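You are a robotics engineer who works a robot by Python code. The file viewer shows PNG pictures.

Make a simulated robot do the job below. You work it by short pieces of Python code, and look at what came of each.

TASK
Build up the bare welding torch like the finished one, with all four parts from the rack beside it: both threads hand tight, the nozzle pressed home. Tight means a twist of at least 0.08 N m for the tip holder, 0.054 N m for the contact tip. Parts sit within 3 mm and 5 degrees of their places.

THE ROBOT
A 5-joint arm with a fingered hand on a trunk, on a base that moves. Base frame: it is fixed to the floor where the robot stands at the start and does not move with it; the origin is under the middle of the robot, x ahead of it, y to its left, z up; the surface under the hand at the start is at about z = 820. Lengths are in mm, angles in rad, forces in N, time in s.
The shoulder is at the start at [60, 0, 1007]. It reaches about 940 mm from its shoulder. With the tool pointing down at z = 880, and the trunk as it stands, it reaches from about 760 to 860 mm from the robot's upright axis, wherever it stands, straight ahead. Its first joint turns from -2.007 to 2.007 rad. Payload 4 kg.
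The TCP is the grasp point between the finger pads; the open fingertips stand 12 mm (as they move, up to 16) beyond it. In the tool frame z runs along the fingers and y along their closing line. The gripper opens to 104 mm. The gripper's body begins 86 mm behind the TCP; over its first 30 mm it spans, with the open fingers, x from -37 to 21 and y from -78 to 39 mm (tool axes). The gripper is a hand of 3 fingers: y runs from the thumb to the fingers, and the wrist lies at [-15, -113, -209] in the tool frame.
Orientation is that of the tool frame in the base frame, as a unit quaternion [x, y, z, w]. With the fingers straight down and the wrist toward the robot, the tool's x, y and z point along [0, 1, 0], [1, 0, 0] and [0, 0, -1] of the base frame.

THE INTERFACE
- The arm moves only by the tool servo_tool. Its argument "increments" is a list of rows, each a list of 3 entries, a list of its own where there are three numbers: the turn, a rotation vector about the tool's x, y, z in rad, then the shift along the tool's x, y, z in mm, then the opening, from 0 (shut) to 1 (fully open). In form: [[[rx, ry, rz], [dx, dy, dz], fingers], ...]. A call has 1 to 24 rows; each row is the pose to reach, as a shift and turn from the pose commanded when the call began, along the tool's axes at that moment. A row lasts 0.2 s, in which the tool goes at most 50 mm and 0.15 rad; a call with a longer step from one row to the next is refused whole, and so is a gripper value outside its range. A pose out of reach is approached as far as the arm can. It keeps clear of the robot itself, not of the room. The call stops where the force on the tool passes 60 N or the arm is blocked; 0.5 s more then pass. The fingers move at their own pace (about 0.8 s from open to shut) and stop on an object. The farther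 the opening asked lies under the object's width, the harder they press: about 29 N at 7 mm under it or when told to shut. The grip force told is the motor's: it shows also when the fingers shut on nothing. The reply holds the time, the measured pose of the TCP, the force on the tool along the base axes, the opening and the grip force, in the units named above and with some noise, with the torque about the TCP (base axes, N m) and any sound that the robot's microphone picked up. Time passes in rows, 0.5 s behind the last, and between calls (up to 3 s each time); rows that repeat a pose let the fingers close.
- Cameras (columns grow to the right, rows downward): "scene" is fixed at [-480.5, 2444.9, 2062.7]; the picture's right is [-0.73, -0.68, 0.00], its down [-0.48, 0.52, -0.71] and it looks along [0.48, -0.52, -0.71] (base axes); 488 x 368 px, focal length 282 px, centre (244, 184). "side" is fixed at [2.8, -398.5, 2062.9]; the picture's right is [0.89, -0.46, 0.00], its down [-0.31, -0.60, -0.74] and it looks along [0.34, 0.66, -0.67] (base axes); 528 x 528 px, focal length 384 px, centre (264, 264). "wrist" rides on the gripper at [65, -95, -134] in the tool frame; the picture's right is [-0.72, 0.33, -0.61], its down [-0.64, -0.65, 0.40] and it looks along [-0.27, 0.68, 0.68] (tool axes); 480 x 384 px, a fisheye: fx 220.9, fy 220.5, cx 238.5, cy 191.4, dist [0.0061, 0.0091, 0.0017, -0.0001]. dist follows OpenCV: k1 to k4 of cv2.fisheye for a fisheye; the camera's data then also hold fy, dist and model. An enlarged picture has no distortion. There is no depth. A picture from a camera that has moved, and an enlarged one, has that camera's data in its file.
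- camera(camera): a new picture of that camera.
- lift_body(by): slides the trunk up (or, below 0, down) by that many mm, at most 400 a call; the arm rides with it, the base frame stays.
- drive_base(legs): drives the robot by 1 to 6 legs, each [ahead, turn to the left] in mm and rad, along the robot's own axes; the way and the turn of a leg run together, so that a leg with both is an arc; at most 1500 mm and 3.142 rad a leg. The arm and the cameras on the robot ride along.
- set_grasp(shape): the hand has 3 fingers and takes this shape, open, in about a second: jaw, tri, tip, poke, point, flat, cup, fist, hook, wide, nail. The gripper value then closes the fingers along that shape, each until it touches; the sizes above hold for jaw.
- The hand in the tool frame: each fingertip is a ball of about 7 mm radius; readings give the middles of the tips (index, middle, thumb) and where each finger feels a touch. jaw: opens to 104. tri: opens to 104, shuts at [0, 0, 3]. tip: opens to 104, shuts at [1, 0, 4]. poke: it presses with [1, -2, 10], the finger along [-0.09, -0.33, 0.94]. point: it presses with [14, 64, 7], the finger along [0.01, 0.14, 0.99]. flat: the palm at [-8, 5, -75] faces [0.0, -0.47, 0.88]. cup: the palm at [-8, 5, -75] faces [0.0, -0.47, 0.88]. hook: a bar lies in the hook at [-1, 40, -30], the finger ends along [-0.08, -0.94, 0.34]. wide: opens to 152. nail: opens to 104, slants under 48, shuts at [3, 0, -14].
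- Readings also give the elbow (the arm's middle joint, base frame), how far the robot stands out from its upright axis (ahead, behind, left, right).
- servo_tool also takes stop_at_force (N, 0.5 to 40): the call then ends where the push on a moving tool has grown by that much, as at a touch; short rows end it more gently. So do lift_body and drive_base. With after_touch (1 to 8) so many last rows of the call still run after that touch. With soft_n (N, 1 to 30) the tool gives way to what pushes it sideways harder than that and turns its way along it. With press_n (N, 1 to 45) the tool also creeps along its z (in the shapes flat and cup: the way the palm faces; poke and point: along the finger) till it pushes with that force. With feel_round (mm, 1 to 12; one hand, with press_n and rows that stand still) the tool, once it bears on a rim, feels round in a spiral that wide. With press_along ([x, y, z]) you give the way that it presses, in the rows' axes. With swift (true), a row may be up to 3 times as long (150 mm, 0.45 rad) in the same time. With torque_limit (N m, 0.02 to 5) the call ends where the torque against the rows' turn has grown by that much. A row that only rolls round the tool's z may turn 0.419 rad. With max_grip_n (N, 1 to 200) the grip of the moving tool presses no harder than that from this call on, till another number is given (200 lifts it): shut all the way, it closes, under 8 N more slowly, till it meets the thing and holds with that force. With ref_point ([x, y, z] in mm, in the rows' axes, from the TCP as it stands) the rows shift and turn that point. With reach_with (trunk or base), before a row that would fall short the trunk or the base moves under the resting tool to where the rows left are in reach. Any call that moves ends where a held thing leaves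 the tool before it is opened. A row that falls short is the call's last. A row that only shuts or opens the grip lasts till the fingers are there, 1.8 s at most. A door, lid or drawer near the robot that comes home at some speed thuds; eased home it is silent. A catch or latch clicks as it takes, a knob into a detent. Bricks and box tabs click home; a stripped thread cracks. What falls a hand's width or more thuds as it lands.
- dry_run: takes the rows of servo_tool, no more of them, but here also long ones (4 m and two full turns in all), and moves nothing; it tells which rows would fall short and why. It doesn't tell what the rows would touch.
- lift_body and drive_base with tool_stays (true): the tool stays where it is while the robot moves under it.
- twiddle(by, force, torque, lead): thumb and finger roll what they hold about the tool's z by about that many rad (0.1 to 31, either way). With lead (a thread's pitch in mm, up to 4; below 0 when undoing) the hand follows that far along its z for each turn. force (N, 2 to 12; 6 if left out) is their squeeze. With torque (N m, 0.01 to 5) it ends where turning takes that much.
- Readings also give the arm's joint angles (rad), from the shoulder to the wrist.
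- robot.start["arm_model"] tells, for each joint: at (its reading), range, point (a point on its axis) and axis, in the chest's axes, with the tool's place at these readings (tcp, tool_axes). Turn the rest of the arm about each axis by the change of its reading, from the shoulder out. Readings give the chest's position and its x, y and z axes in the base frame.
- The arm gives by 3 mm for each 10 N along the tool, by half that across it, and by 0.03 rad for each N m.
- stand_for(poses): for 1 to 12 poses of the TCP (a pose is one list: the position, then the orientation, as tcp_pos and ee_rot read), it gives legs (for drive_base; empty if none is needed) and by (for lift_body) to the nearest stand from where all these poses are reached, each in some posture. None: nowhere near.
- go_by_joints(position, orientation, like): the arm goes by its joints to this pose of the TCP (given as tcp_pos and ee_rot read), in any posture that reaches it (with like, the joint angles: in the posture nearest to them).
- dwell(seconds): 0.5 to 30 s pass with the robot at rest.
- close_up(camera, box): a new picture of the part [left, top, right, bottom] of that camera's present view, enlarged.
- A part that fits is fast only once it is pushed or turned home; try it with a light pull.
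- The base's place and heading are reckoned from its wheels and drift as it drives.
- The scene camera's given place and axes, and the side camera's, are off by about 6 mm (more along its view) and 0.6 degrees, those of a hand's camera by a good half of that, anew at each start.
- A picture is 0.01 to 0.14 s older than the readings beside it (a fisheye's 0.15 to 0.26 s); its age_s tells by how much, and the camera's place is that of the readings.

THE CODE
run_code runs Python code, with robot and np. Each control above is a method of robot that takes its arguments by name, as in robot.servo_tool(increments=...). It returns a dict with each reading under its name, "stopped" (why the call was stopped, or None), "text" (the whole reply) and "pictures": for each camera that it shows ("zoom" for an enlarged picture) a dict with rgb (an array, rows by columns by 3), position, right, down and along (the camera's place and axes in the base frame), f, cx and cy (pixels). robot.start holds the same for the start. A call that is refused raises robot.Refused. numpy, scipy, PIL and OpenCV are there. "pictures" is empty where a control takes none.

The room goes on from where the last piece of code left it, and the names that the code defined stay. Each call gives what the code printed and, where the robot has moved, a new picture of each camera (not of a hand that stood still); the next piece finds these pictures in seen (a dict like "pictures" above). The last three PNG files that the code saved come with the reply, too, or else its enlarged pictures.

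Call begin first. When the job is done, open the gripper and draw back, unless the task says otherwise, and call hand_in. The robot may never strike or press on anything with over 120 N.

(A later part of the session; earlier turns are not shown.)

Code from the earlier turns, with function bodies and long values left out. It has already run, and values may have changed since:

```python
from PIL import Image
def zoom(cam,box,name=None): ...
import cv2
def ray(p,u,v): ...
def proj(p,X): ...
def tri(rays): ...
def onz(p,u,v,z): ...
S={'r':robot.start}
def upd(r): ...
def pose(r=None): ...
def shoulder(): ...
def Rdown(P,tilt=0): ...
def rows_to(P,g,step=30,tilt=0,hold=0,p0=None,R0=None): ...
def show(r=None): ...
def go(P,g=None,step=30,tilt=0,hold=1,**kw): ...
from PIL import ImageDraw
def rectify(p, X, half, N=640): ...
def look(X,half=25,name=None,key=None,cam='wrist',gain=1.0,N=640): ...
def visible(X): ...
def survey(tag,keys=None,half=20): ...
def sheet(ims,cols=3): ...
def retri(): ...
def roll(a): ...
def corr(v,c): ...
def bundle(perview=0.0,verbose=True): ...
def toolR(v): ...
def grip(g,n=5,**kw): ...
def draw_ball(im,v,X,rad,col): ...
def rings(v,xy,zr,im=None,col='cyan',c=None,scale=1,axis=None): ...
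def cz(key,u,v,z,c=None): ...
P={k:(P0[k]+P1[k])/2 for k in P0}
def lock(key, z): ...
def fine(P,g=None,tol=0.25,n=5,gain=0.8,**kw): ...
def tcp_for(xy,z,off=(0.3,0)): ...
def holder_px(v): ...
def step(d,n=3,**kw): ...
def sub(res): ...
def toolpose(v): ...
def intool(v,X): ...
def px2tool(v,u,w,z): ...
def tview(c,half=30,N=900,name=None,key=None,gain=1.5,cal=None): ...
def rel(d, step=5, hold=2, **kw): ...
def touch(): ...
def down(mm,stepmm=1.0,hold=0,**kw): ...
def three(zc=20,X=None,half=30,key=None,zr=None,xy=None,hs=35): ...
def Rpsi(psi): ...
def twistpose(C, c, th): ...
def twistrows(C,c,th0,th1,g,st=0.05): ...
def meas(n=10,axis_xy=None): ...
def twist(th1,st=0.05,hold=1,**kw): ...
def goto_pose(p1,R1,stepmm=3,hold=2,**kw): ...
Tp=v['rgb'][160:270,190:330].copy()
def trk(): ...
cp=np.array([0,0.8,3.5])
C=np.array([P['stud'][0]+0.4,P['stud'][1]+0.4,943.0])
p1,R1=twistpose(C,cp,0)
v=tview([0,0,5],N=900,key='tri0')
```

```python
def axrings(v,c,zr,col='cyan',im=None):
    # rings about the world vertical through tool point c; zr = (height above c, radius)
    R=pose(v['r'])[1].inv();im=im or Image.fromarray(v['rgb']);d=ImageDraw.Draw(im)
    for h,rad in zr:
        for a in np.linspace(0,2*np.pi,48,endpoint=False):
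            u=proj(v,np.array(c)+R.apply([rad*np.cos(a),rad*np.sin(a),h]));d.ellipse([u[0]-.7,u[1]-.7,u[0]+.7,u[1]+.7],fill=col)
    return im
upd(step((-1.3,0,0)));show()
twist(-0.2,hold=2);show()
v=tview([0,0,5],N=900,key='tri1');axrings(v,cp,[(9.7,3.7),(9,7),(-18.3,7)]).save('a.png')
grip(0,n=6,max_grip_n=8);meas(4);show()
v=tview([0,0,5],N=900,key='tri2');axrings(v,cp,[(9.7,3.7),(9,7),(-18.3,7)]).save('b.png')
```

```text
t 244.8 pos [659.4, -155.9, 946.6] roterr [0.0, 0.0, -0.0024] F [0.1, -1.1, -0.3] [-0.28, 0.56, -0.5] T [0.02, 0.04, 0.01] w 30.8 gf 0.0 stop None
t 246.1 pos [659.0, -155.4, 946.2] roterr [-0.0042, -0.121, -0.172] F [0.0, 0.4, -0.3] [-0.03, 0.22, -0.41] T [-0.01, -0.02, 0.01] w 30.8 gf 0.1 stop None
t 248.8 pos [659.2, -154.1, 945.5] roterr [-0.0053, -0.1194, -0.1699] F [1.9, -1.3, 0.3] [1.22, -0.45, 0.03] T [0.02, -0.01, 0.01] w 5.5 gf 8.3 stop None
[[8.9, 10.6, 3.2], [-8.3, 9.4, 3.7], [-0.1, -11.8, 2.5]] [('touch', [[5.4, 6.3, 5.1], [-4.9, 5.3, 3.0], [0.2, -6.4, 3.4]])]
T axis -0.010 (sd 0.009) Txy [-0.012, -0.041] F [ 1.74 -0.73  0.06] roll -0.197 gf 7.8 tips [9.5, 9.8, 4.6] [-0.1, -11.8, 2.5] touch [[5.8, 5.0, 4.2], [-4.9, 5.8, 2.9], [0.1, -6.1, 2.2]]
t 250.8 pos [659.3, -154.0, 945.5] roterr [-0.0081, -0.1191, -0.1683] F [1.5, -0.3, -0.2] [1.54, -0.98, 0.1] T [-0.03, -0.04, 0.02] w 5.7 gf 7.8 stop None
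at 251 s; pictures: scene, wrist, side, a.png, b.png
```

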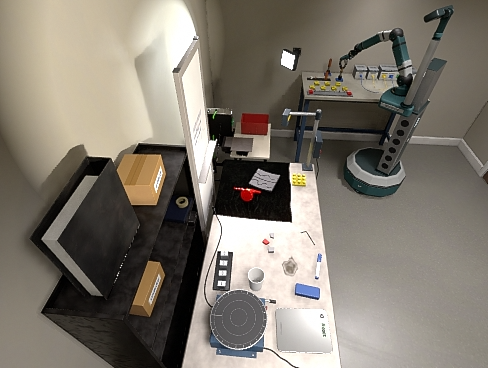

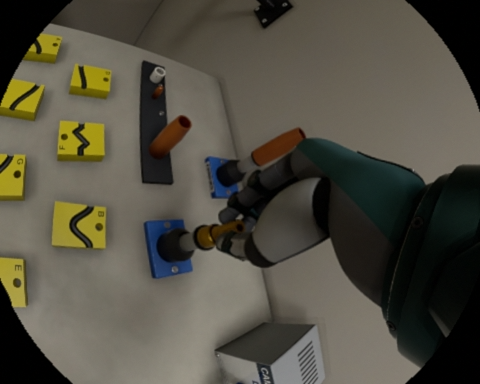

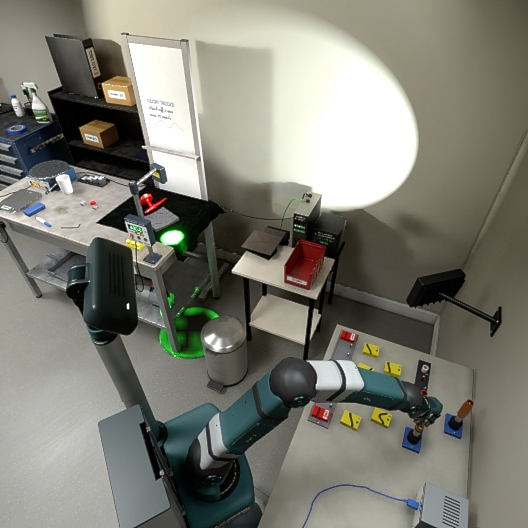

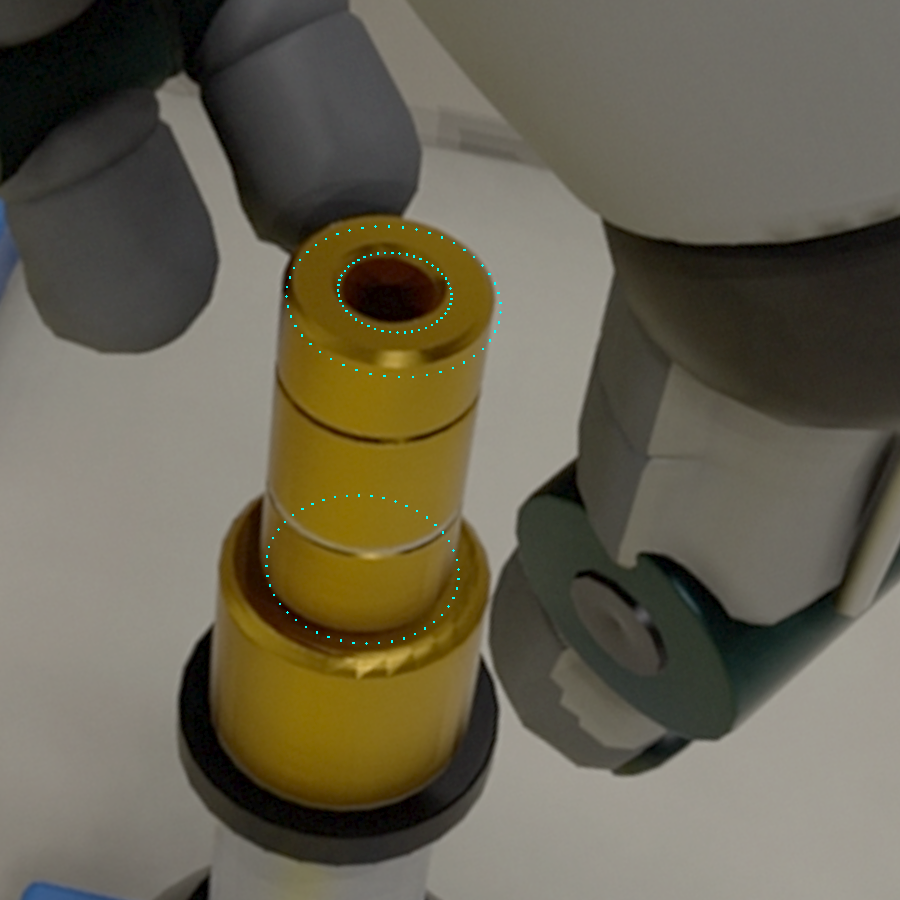

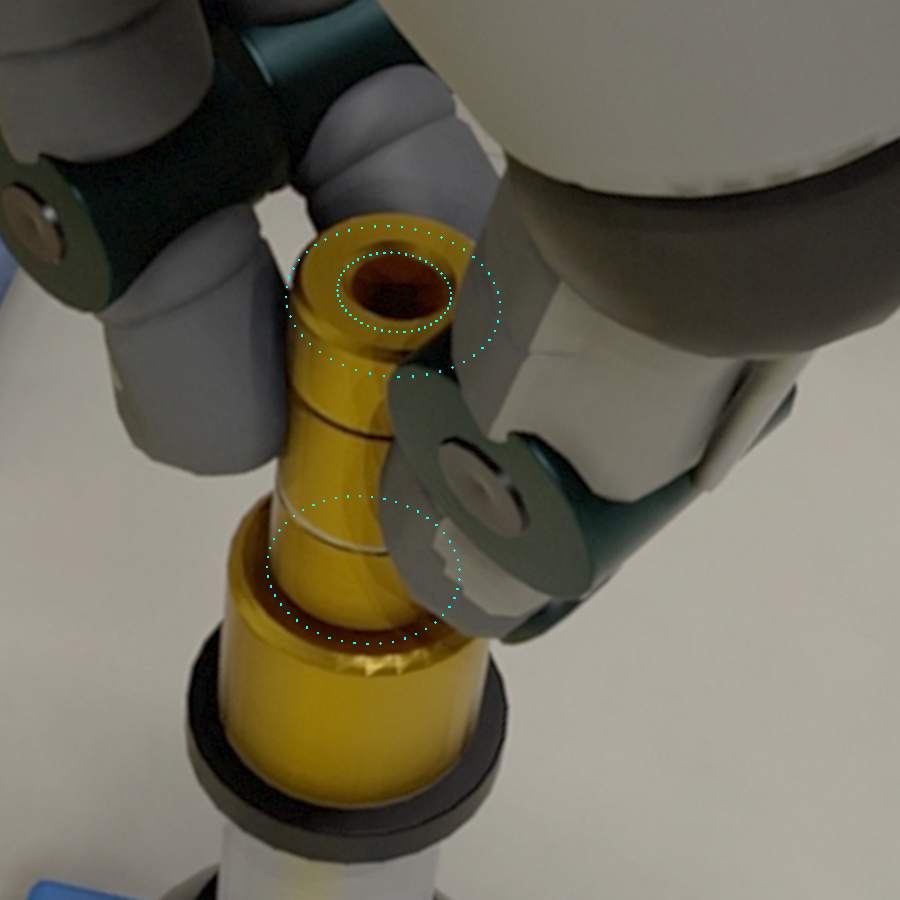

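```python
grip(0,n=4,max_grip_n=20);T,Fm=meas(4)
if np.linalg.norm(Fm)<10:
  for th in(-0.13,-0.06,0.01,0.08,0.15,0.22,0.29):
    twist(th,st=0.035);T,Fm=meas(5)
    if T>0.12 or np.linalg.norm(Fm)>12: break
meas(10);show()
three(key='h_tw8',zc=5)
```

```text
t 251.7 pos [659.0, -153.8, 945.3] roterr [-0.0064, -0.1178, -0.1726] F [0.3, 0.3, 0.4] [0.97, -0.15, 0.03] T [0.03, -0.04, 0.03] w 3.2 gf 20.5 stop None
[[9.9, 7.8, 4.6], [-10.5, 6.8, 4.4], [-1.8, -9.5, 2.3]] [('touch', [[6.5, 4.5, 5.1], [-5.7, 4.3, 4.1], [0.1, -4.6, 1.8]])]
T axis 0.015 (sd 0.008) Txy [0.005, -0.029] F [ 0.42  0.1  -0.03] roll -0.199 gf 20.3 tips [8.9, 8.0, 4.3] [-1.8, -9.5, 2.3] touch [[5.3, 6.1, 3.6], [-5.3, 4.1, 4.0], [-0.1, -5.9, 2.8]]
T axis 0.054 (sd 0.007) Txy [-0.013, -0.018] F [ 0.01  2.12 -0.05] roll -0.133 gf 20.0 tips [8.9, 8.0, 4.3] [-1.3, -10.9, 2.0] touch [[4.9, 6.2, 4.7], [-6.7, 4.0, 4.3], [-1.5, -6.0, 2.2]]
T axis 0.061 (sd 0.009) Txy [-0.073, -0.004] F [0.59 0.79 0.08] roll -0.065 gf 19.5 tips [7.6, 9.4, 3.6] [-0.2, -11.2, 3.1] touch [[5.4, 5.9, 5.3], [-5.4, 4.0, 8.1], [-0.1, -5.7, 2.7]]
T axis 0.012 (sd 0.008) Txy [-0.016, -0.027] F [-0.41 -0.45 -0.02] roll 0.009 gf 19.7 tips [10.9, 9.0, 4.1] [-1.1, -8.8, 2.2] touch [[7.2, 6.0, 4.2], [-6.9, 2.9, 3.6], [0.4, -5.3, 1.9]]
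T axis -0.001 (sd 0.007) Txy [-0.017, -0.03] F [-3.27 -1.33 -0.08] roll 0.08 gf 19.9 tips [9.9, 8.8, 4.7] [-1.1, -8.8, 2.2] touch [[6.6, 5.1, 4.7], [-5.8, 3.7, 3.7], [-0.5, -3.3, 2.1]]
T axis 0.021 (sd 0.012) Txy [-0.111, 0.008] F [-3.37 -0.85  0.11] roll 0.145 gf 20.2 tips [10.7, 8.1, 4.8] [-1.1, -8.8, 2.2] touch [[8.6, 6.0, 3.9], [-5.6, 2.2, 7.1], [0.6, -4.1, 2.3]]
T axis 0.060 (sd 0.010) Txy [-0.143, 0.016] F [-3.91 -0.42 -0.19] roll 0.211 gf 20.4 tips [10.7, 9.1, 3.9] [-0.3, -9.9, 2.5] touch [[7.7, 7.8, 3.7], [-4.4, 1.7, 8.0], [1.2, -4.0, 1.8]]
T axis 0.103 (sd 0.007) Txy [-0.183, 0.051] F [-5.43  0.15  0.11] roll 0.279 gf 20.0 tips [12.0, 8.9, 4.2] [-0.3, -9.9, 2.5] touch [[8.6, 7.4, 3.6], [-4.9, 3.2, 9.1], [0.9, -4.0, 2.7]]
T axis 0.108 (sd 0.006) Txy [-0.192, 0.059] F [-5.46 -0.24  0.04] roll 0.279 gf 19.8 tips [11.2, 8.8, 5.4] [-0.3, -9.9, 2.5] touch [[7.6, 6.3, 3.6], [-5.1, 2.7, 9.0], [1.6, -4.2, 1.6]]
t 281.5 pos [657.0, -156.7, 945.5] roterr [-0.0186, 0.1719, 0.235] F [-5.0, 1.3, 0.5] [-5.33, 0.91, 0.05] T [-0.2, 0.05, 0.11] w 1.7 gf 19.8 stop None
at 281 s; pictures: scene, wrist, side, a.png, b.png
```

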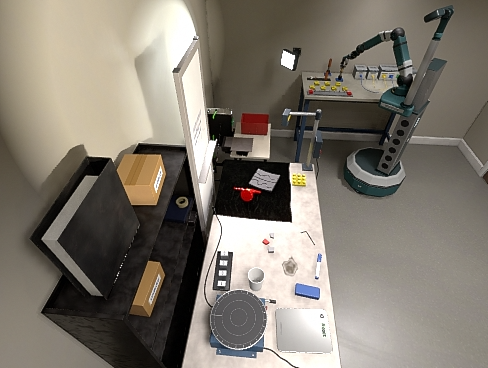

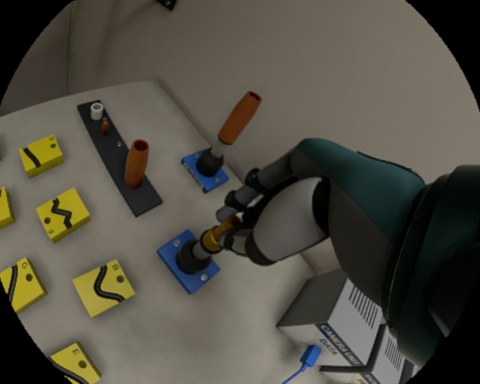

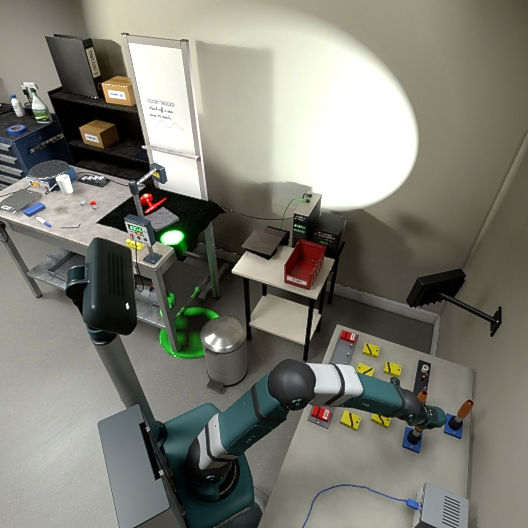

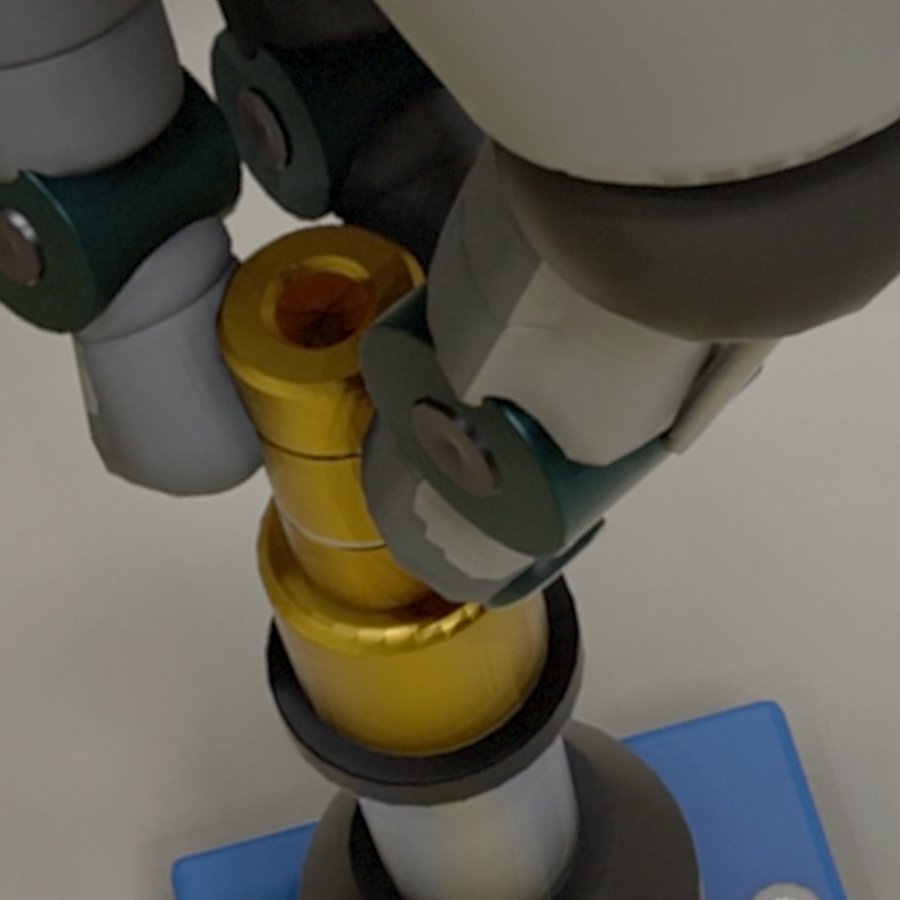

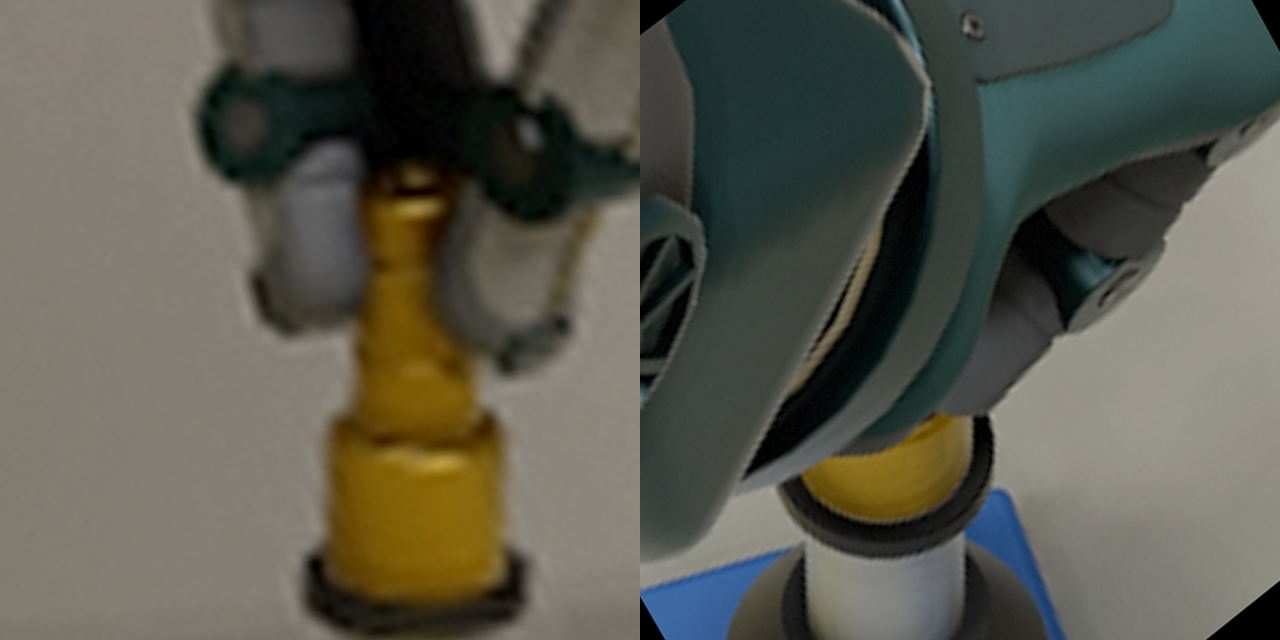

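```python
twist(0.34,st=0.025);T,Fm=meas(10)
grip(0.3,n=6);twist(0,hold=2);show()
three(key='h_done',zc=10)
```

```text
T axis 0.092 (sd 0.007) Txy [-0.204, 0.053] F [-6.09 -0.32  0.24] roll 0.332 gf 19.8 tips [8.9, 9.6, 5.1] [-0.7, -8.2, 2.4] touch [[6.7, 7.4, 4.3], [-4.9, 2.0, 9.3], [1.5, -5.1, 2.4]]
t 290.4 pos [657.1, -156.7, 945.9] roterr [-0.0292, 0.1993, 0.275] F [0.4, 0.1, 0.1] [0.03, 0.75, 0.0] T [-0.01, 0.01, 0.03] w 31.2 gf 0.1 stop None
[[9.2, 23.3, 3.8], [-9.4, 23.7, 4.6], [0.1, -23.1, 3.4]] []
t 292.2 pos [658.7, -155.6, 947.1] roterr [0.0008, 0.0056, 0.0035] F [0.8, 0.8, 0.1] [-0.28, 0.02, -0.11] T [-0.01, -0.01, 0.02] w 31.2 gf 0.0 stop None
at 292 s; pictures: scene, wrist, side, a.png, b.png
```

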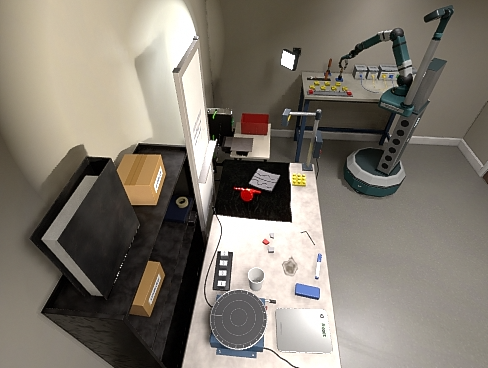

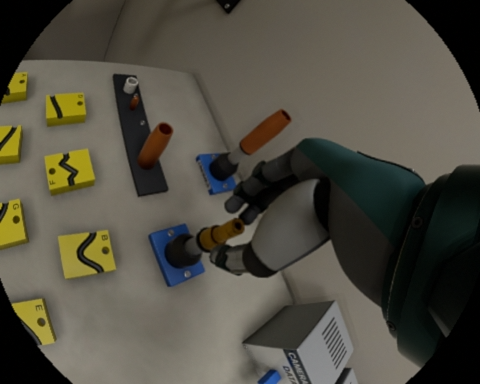

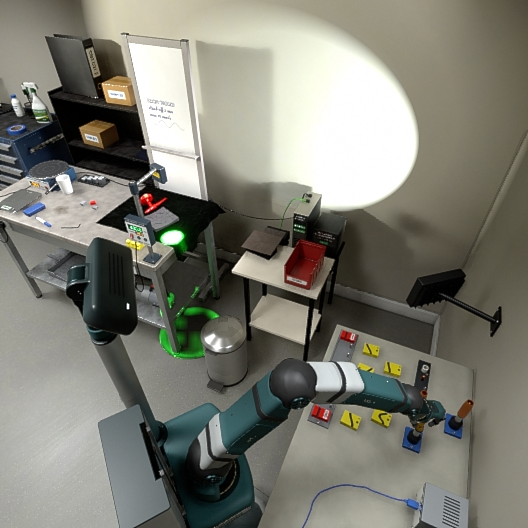

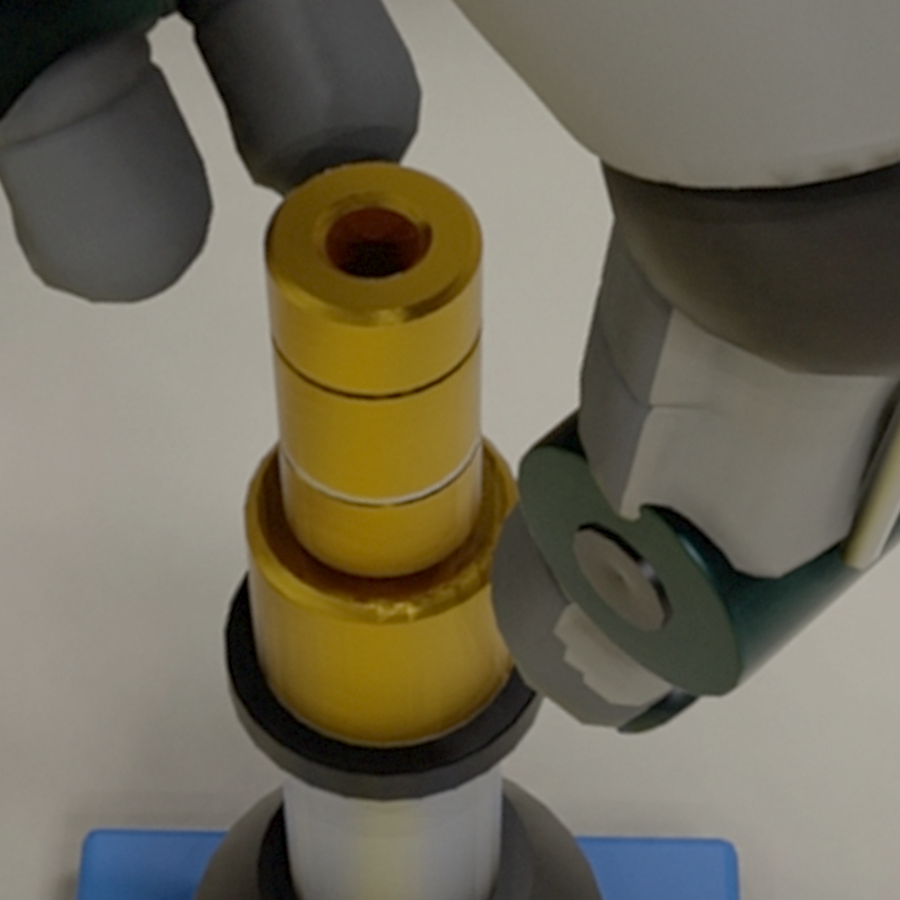

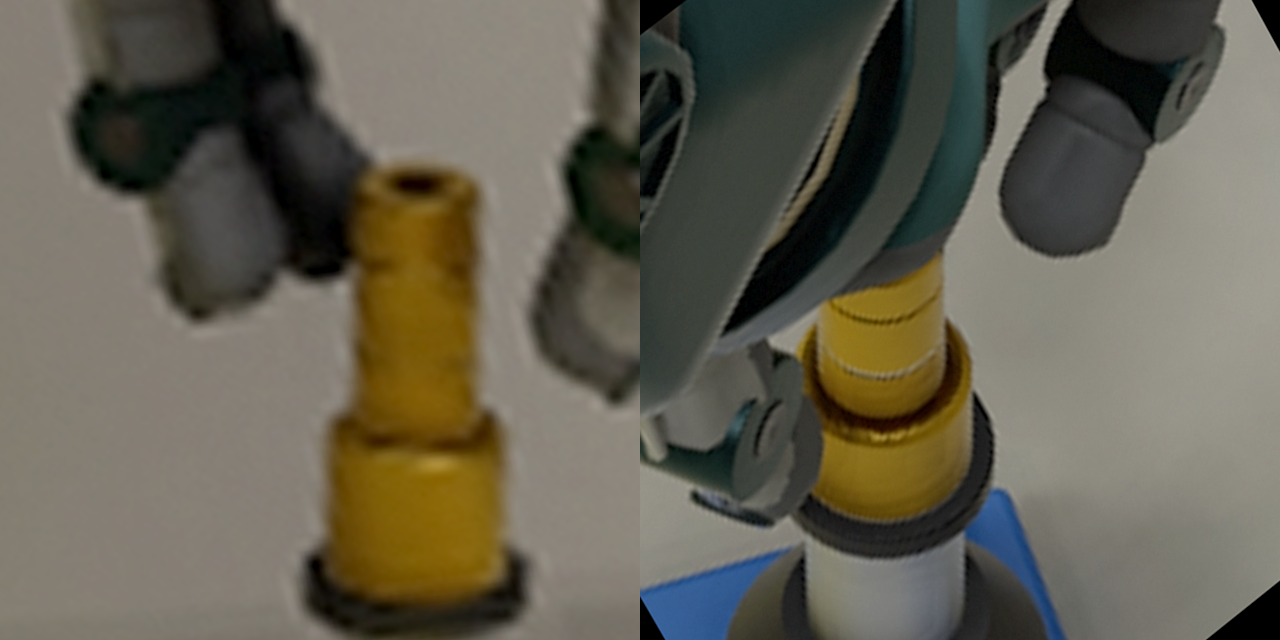

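```python
upd(step((0,0.8,0)));show()
grip(0,n=6,max_grip_n=10);grip(0,n=3,max_grip_n=26);T,Fm=meas(4)
if np.linalg.norm(Fm)<10:
  for th in(0.07,0.14,0.21,0.28,0.35):
    twist(th,st=0.035);T,Fm=meas(5)
    if T>0.125 or np.linalg.norm(Fm)>12: break
meas(10);show()
tview([0,0,5],name='c.png')
grip(0.3,n=6);twist(0,hold=2);show()
```

```text
t 292.9 pos [659.7, -156.0, 946.8] roterr [0.0008, 0.0056, 0.0032] F [0.4, 0.6, -0.3] [-0.12, -0.31, -0.12] T [0.01, -0.01, 0.0] w 31.2 gf 0.1 stop None
t 295.1 pos [659.3, -156.2, 945.8] roterr [0.0008, 0.0056, 0.0028] F [1.0, 0.0, -0.6] [0.47, -0.04, 0.11] T [-0.03, -0.02, 0.0] w 5.0 gf 7.4 stop None
[[9.5, 9.8, 3.8], [-9.5, 7.2, 3.6], [-0.2, -11.6, 3.6]] [('touch', [[6.5, 5.3, 3.8], [-5.4, 4.0, 3.4], [0.5, -6.5, 2.3]])]
t 296.2 pos [659.6, -157.2, 946.6] roterr [0.0004, 0.0028, 0.0016] F [-2.2, -1.8, 0.1] [-0.41, -1.02, -0.03] T [0.0, -0.02, -0.04] w 3.1 gf 23.5 stop None
[[10.1, 8.1, 4.2], [-8.6, 4.1, 3.2], [0.7, -10.8, 2.5]] [('touch', [[7.2, 4.6, 3.5], [-5.8, 1.8, 4.2], [1.0, -5.7, 2.1]])]
T axis 0.060 (sd 0.006) Txy [-0.063, -0.057] F [-2.71 -2.85 -0.13] roll 0.002 gf 26.2 tips [9.7, 8.6, 4.7] [0.1, -9.2, 2.4] touch [[6.6, 6.2, 3.9], [-3.6, 1.7, 6.6], [1.2, -6.8, 1.5]]
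T axis 0.067 (sd 0.011) Txy [-0.141, -0.022] F [-0.69 -3.15 -0.12] roll 0.063 gf 26.0 tips [9.6, 9.0, 5.0] [0.9, -10.1, 2.3] touch [[7.4, 5.8, 4.7], [-4.2, 2.6, 8.3], [1.9, -6.4, 2.1]]
T axis -0.003 (sd 0.007) Txy [-0.033, -0.017] F [-4.41  1.5  -0.01] roll 0.143 gf 25.6 tips [10.1, 8.6, 6.0] [0.5, -9.9, 2.9] touch [[6.3, 6.6, 3.6], [-5.3, 2.2, 5.2], [-0.1, -3.8, 2.0]]
T axis 0.094 (sd 0.013) Txy [-0.129, 0.04] F [-6.25  1.96  0.17] roll 0.202 gf 26.1 tips [8.3, 10.6, 5.5] [0.5, -9.9, 2.9] touch [[7.3, 6.7, 4.0], [-4.8, 2.1, 7.6], [-0.3, -5.3, 2.0]]
T axis 0.050 (sd 0.008) Txy [-0.167, 0.072] F [-3.65  3.25  0.55] roll 0.276 gf 25.6 tips [10.4, 8.8, 5.2] [0.5, -9.9, 2.9] touch [[8.2, 6.7, 3.8], [-4.5, 2.7, 7.1], [0.8, -3.0, 2.3]]
T axis 0.074 (sd 0.009) Txy [-0.161, 0.059] F [-4.48  1.36  0.5 ] roll 0.342 gf 26.1 tips [8.8, 10.5, 5.2] [0.5, -9.9, 2.9] touch [[7.7, 6.8, 4.4], [-4.4, 2.0, 6.9], [1.1, -4.9, 1.9]]
T axis 0.097 (sd 0.005) Txy [-0.171, 0.051] F [-4.35  1.07  0.5 ] roll 0.342 gf 26.0 tips [8.8, 10.5, 5.2] [0.5, -9.9, 2.9] touch [[6.8, 7.7, 4.5], [-5.3, 1.7, 6.8], [0.9, -5.4, 2.2]]
t 320.7 pos [658.1, -156.0, 946.0] roterr [-0.0251, 0.2074, 0.2876] F [-4.5, 1.5, 1.2] [-4.37, 1.02, 0.45] T [-0.18, 0.05, 0.1] w 1.0 gf 26.0 stop None
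t 323.6 pos [657.7, -156.0, 946.0] roterr [-0.0223, 0.207, 0.2835] F [0.7, 0.3, -0.7] [-0.23, 0.53, -0.17] T [-0.02, 0.0, -0.03] w 31.1 gf 0.0 stop None
[[9.7, 23.0, 3.7], [-8.4, 23.3, 4.1], [0.2, -23.1, 3.8]] []
t 325.5 pos [661.4, -155.0, 946.8] roterr [0.0016, 0.0012, -0.0003] F [0.3, 0.5, -0.1] [0.16, -0.2, -0.04] T [-0.02, -0.01, -0.03] w 31.1 gf 0.0 stop None
at 326 s; pictures: scene, wrist, side, c.png
```

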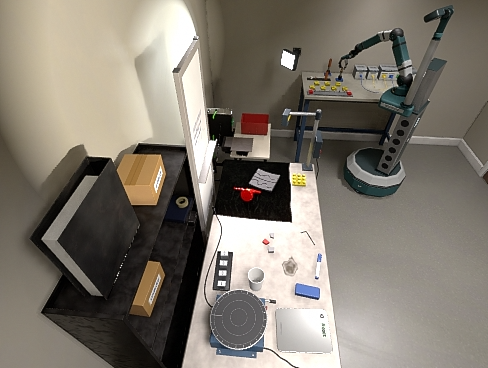

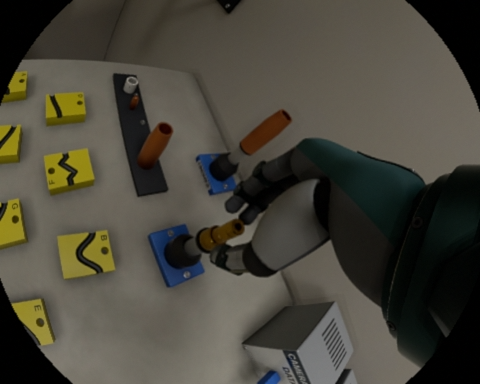

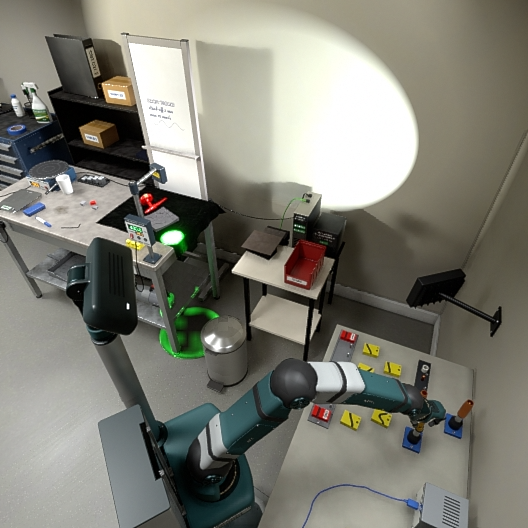

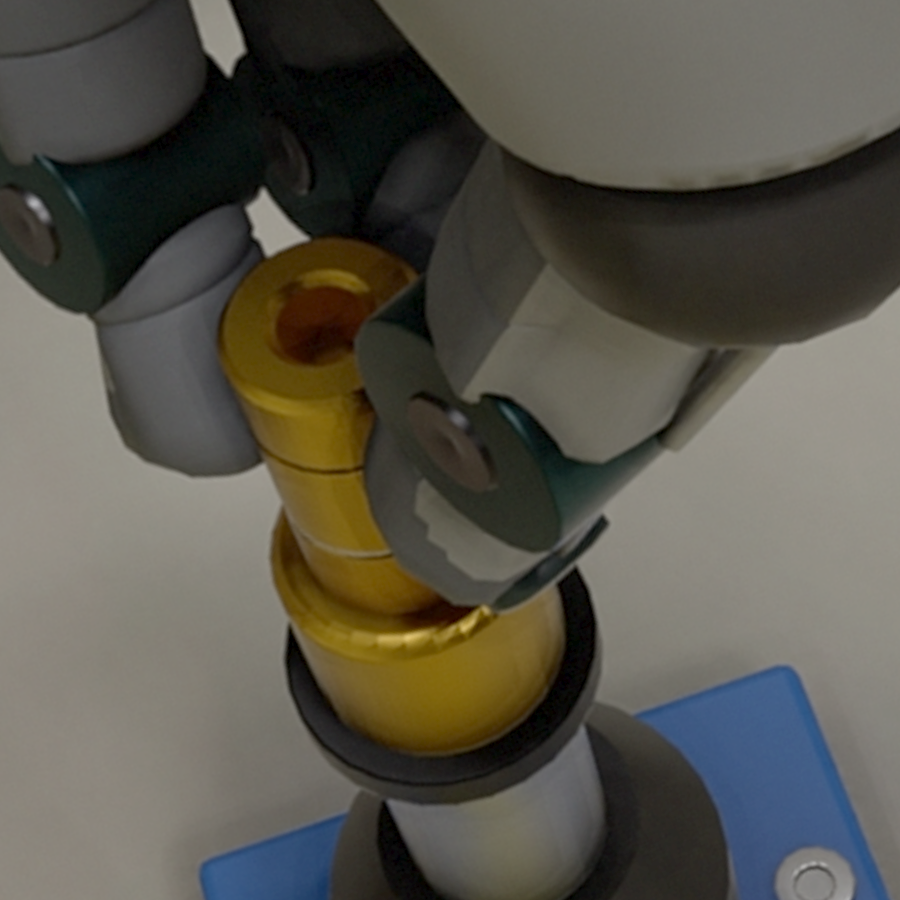

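```python
go((661.5,-155.4,985),step=10)
r=upd(robot.set_grasp(shape='tip'));grip(0.25,n=5,max_grip_n=200)
go((661.5,-155.8,965),step=10);go((661.5,-155.8,947),step=5,hold=2,stop_at_force=3)
v=tview([0,0,5],N=900,key='tp0');rings(v,(0.5,-0.7),[(-5.7,3.7),(-5,7),(22.3,7)]).save('a.png')
for tq in(0.05,0.07,0.08):
    r=upd(robot.twiddle(by=2,force=12,torque=tq,lead=1.25));print(tq,r['text'].split('\n')[-3:],r['tcp_pos'],r['wrist_torque'],r['contact_force'])
tview([0,0,5],name='b.png')
```

```text
t 326.7 pos [660.8, -157.1, 983.9] roterr [0.0016, 0.0012, -0.0009] F [0.8, 0.0, 0.3] None T [-0.01, 0.02, 0.01] w 31.1 gf 0.1 stop None
t 330.0 pos [661.0, -157.1, 983.7] roterr [0.0016, 0.0012, -0.0009] F [0.2, 0.2, -0.3] [-0.16, 0.16, -0.02] T [-0.02, 0.02, -0.01] w 25.2 gf 0.1 stop None
[[0.6, 19.9, 3.8], [-9.4, -3.0, -46.8], [0.0, -20.7, 3.1]] []
t 330.9 pos [660.2, -156.3, 965.4] roterr [0.002, 0.004, -0.0] F [0.8, 0.6, 0.7] None T [0.0, 0.0, -0.01] w 25.2 gf 0.1 stop None
t 332.4 pos [662.2, -155.4, 947.9] roterr [-0.0032, -0.0024, -0.0076] F [0.5, -0.1, 0.2] [-0.07, 0.25, -0.08] T [0.0, 0.02, 0.01] w 25.2 gf 0.1 stop None
0.05 ['fingers rolled: 0.297', 'strokes: 1', 'stopped: the twist at the wrist rose to the torque asked for'] [661.8, -155.6, 947.8] [-0.01, 0.03, 0.02] [-0.4, 0.7, -0.3]
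0.07 ['fingers rolled: 0.367', 'strokes: 1', 'stopped: the twist at the wrist rose to the torque asked for'] [661.8, -155.6, 947.8] [0.0, 0.01, 0.0] [0.4, 0.9, 0.2]
0.08 ['fingers rolled: 0.681', 'strokes: 2', 'stopped: the wrist has no room to roll'] [661.1, -155.0, 946.6] [-0.03, 0.03, -0.03] [-0.5, -1.0, -0.3]
at 356 s; pictures: scene, wrist, side, a.png, b.png
```

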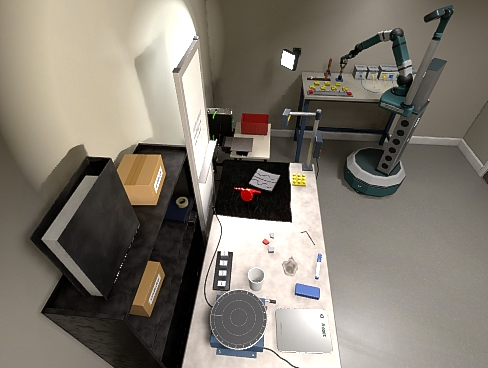

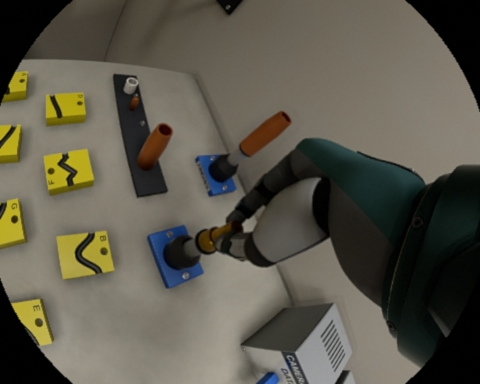

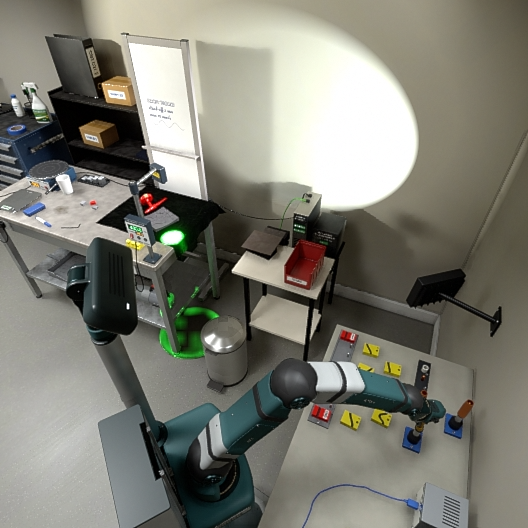

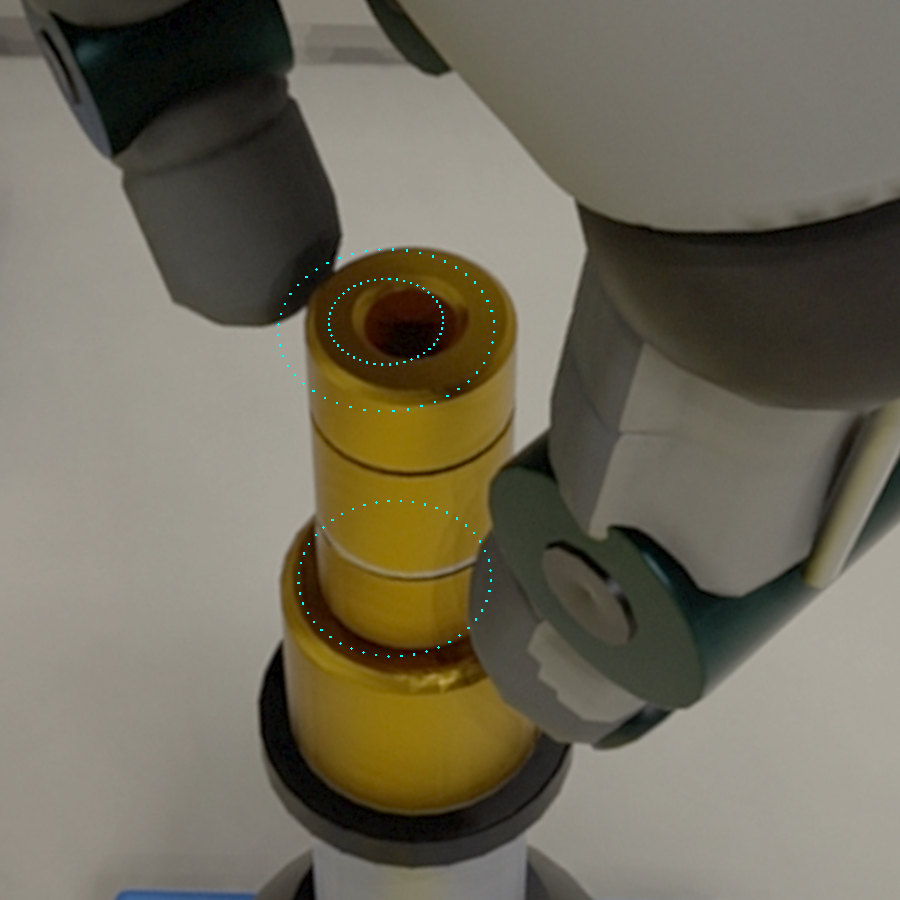

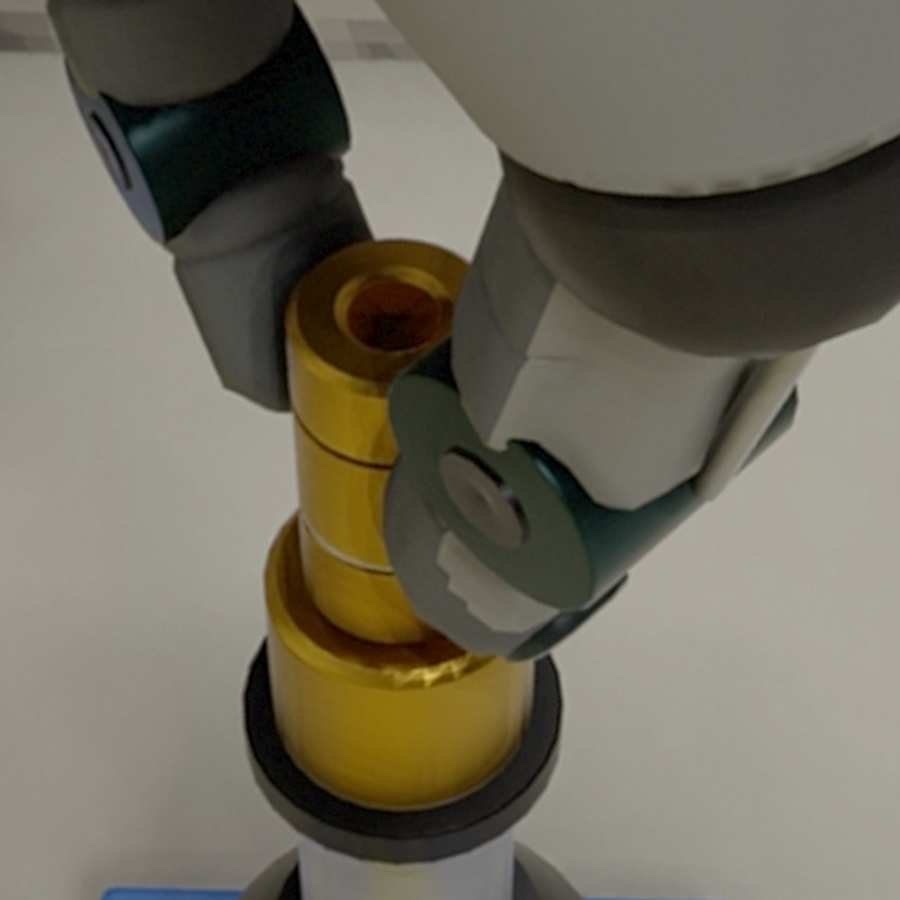

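```python
grip(0.3,n=5);go((661.5,-155.8,1000),step=10)
for P_ in [(875.5,12.2,845),(875.5,12.2,900),(841.5,-13,850),(841.5,-13,920)]:
    print(P_,robot.dry_run(increments=rows_to(P_,0.3,step=1000)[-1:])['text'].split('\n')[0])
sp=robot.camera(camera='side')['pictures']['side']
for uv in[(340,325),(310,400),(285,462),(258,527),(474,368),(470,500)]: print(uv,onz(sp,*uv,820))
zoom('scene',[290,60,450,215],'a.png');zoom('side',[100,330,360,528],'b.png')
```

```text
t 358.4 pos [661.1, -154.6, 946.7] roterr [-0.0032, -0.0024, -0.007] F [0.1, 0.0, -0.3] [0.02, 0.07, -0.01] T [0.02, 0.03, 0.0] w 30.6 gf 0.0 stop None
[[-0.2, 22.6, 3.9], [-8.6, -4.0, -46.3], [-0.1, -24.2, 3.3]] []
t 360.0 pos [662.2, -156.8, 1000.6] roterr [-0.0044, -0.0008, 0.0001] F [-0.4, -0.7, 1.3] None T [0.02, 0.01, -0.02] w 30.6 gf 0.2 stop None
(875.5, 12.2, 845) would fall short: row 1 (row 1: the arm is stretched; short by 5.0 mm and 0.0 rad; no clear posture reaches the last pose from here; it does with the base 100.0 mm ahead and 0.0 to the left; it does with the tool turned by [0.0, -0.524, 0.0] rad about the base axes; with reach_with the robot looks for a place from which the rows are in reach)
(875.5, 12.2, 900) would fall short: row 1 (row 1: the arm is stretched; short by 4.0 mm and 0.0 rad; no clear posture reaches the last pose from here; it does with the base 100.0 mm ahead and 0.0 to the left; it does with the tool turned by [0.0, -0.524, 0.0] rad about the base axes; with reach_with the robot looks for a place from which the rows are in reach)
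(841.5, -13, 850) every row is in reach
(841.5, -13, 920) every row is in reach
(340, 325) [731.28 342.74 820.  ]
(310, 400) [446.82 119.92 820.  ]
(285, 462) [269.88 -17.97 820.  ]
(258, 527) [ 120.86 -131.61  820.  ]
(474, 368) [1055.34  -49.07  820.  ]
(470, 500) [ 691.83 -349.91  820.  ]
at 360 s; pictures: scene, wrist, side, a.png, b.png
```

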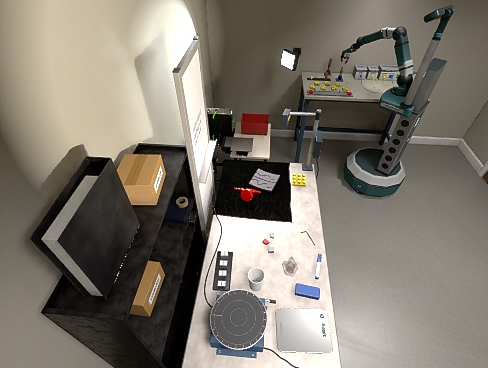

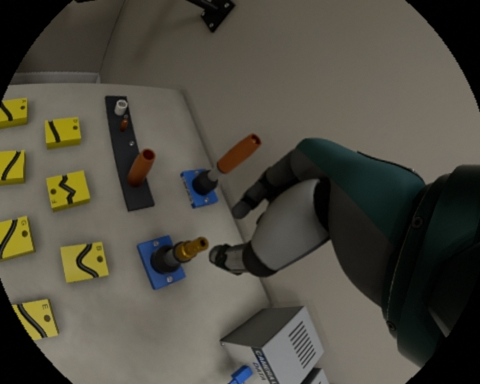

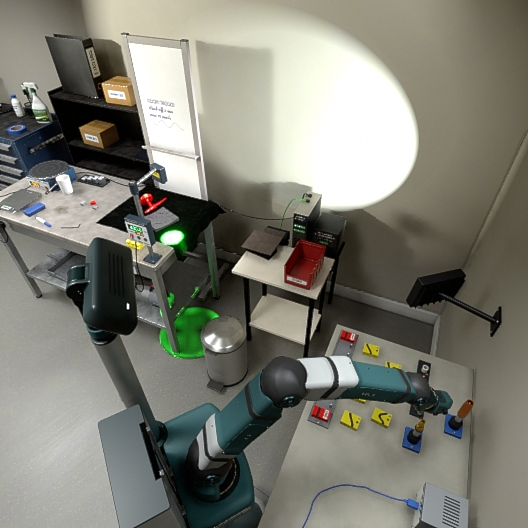

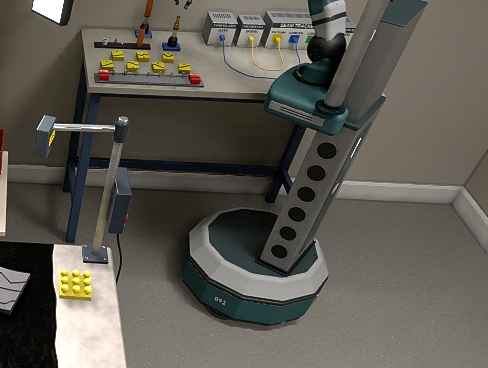

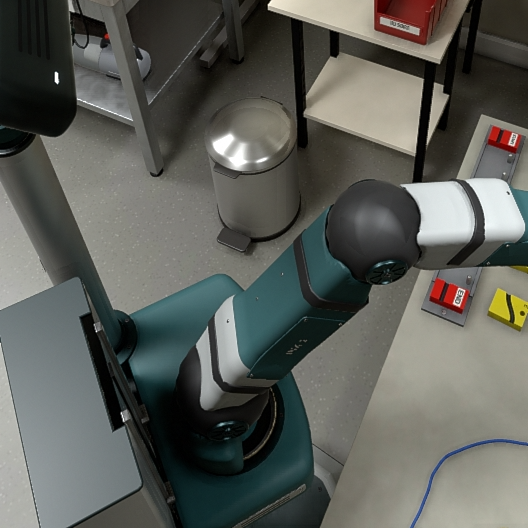

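```python
r=upd(robot.drive_base(legs=[[35,0]],stop_at_force=5));print(r['text'])
go((760,-60,990),step=25)
r=upd(robot.set_grasp(shape='tri'));grip(0.38,n=5)
go((850,0,950),step=20)
go(tcp_for(P['dif'],890,(0,0.8)),step=15,hold=3)
print(S['r']['joint angles'])
v=look(P['dif'],25,key='d1',gain=1.2);rings(v,P['dif'],[(849.3,7.5),(849.3,10),(829.5,10)]).save('a.png')
v=look(P['tip'],25,key='d1t',gain=1.3);rings(v,P['tip'],[(854.7,2.5),(848,5),(829.5,5)]).save('b.png')
```

```text
clock: 361.6
tcp_pos: [697.1, -156.6, 999.6]
ee_rot: [0.799, 0.601, 0.001, 0.001]
contact_force: [0.0, -0.4, 0.0]
wrist_torque: [-0.04, 0.01, -0.03]
width: 30.6
gripper_force: 0.0
shape: tip
fingertips: [[-0.2, 22.6, 3.9], [-8.6, -4.0, -46.3], [-0.1, -24.2, 3.3]]
joint angles: [0.279, 0.452, 0.0, 1.644, 0.0, 0.396, 0.0]
elbow: [270.9, -48.0, 1356.5]
trunk travel left (down, up): [-580.0, 410.0]
robot x, y, heading: [32.8, 4.0, -0.005]
stands out: [710.0, 286.0, 326.0, 326.0]
chest position: [36.1, -0.0, 1066.4]
chest axes: [[1.0, 0.0013, -0.0004], [-0.0013, 1.0, 0.0], [0.0004, 0.0, 1.0]]
t 363.1 pos [760.8, -57.9, 992.1] roterr [0.0, 0.0, 0.0005] F [-0.6, -0.8, 0.2] None T [0.02, 0.0, 0.04] w 30.6 gf 0.1 stop None
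t 366.5 pos [760.8, -58.0, 992.1] roterr [0.0, 0.0, 0.0004] F [0.5, -0.4, -0.4] [0.15, 0.2, -0.09] T [0.02, 0.02, -0.01] w 39.4 gf 0.0 stop None
[[8.4, 26.9, 3.5], [-8.7, 26.6, 3.2], [-1.2, -28.4, 2.2]] []
t 368.2 pos [849.1, -2.4, 950.1] roterr [0.0014, 0.0014, 0.002] F [0.5, 0.0, -0.6] None T [0.01, 0.02, 0.05] w 39.4 gf 0.0 stop None
t 369.8 pos [875.0, 13.1, 889.1] roterr [0.0014, -0.0014, -0.0001] F [0.0, 0.5, -0.1] [0.32, 0.34, 0.16] T [-0.02, -0.05, 0.0] w 39.4 gf 0.1 stop None
[0.003, 1.114, 0.0, 0.801, 0.0, 0.583, 0.002]
at 370 s; pictures: scene, wrist, side, a.png, b.png
```

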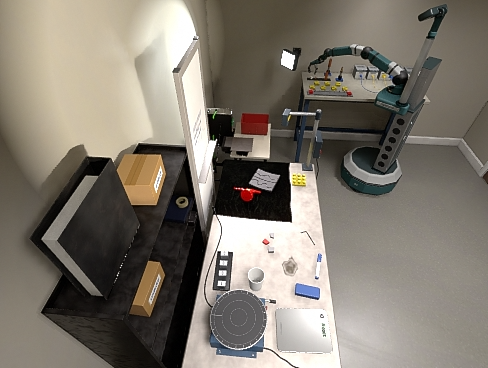

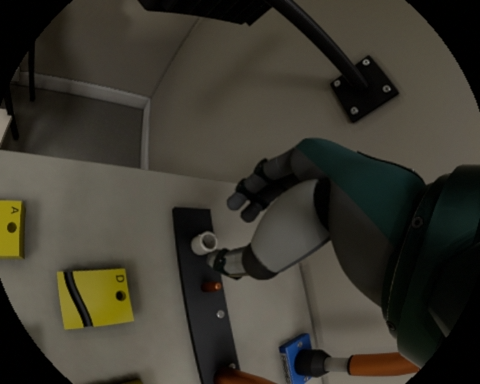

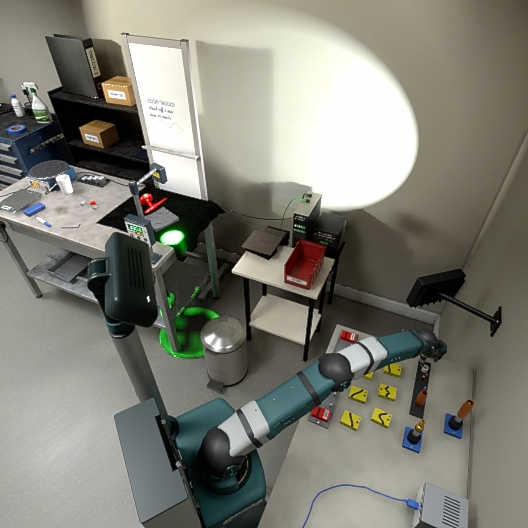

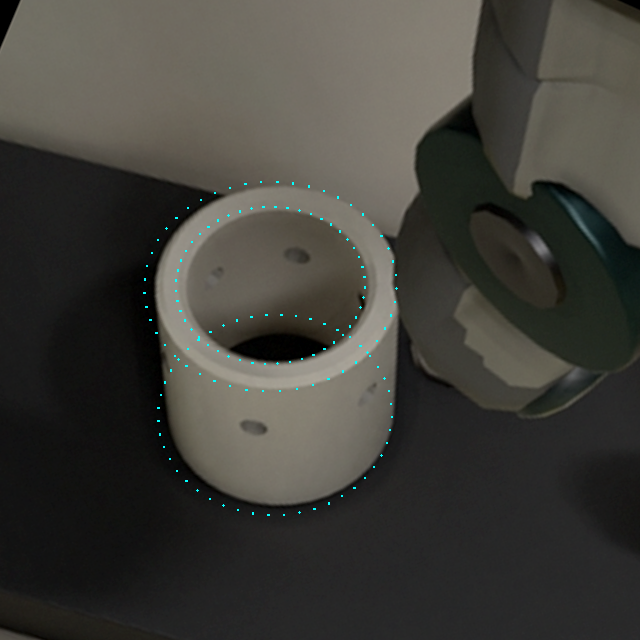

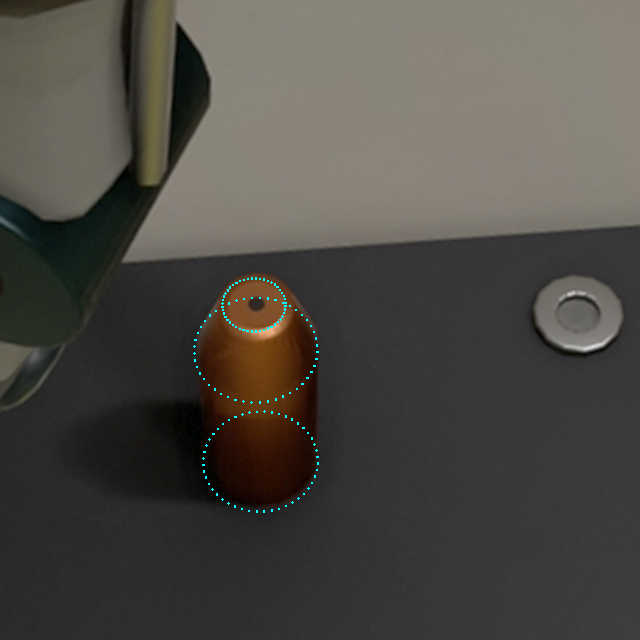

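```python
T=tcp_for(P['dif']+[-0.4,-0.3,0],845.5,(0,0.3))
go(T+[0,0,15],step=10,stop_at_force=3);go(T,step=5,hold=2,stop_at_force=3)
v=tview([0,0,5],N=900,key='d2');rings(v,(0,0.3),[(-3.8,7.4),(-3.5,9.7),(16,9.7)]).save('a.png')
```

```text
t 371.6 pos [874.9, 12.4, 861.1] roterr [0.0014, -0.0014, -0.001] F [-0.9, 0.1, -0.6] None T [-0.01, 0.01, -0.05] w 39.4 gf 0.0 stop None
t 372.9 pos [877.1, 12.3, 844.3] roterr [0.0014, -0.0014, -0.0011] F [-0.3, 0.5, -0.4] [-0.21, -0.24, -0.25] T [-0.03, 0.0, 0.01] w 39.4 gf 0.1 stop None
at 373 s; pictures: scene, wrist, side, a.png
```

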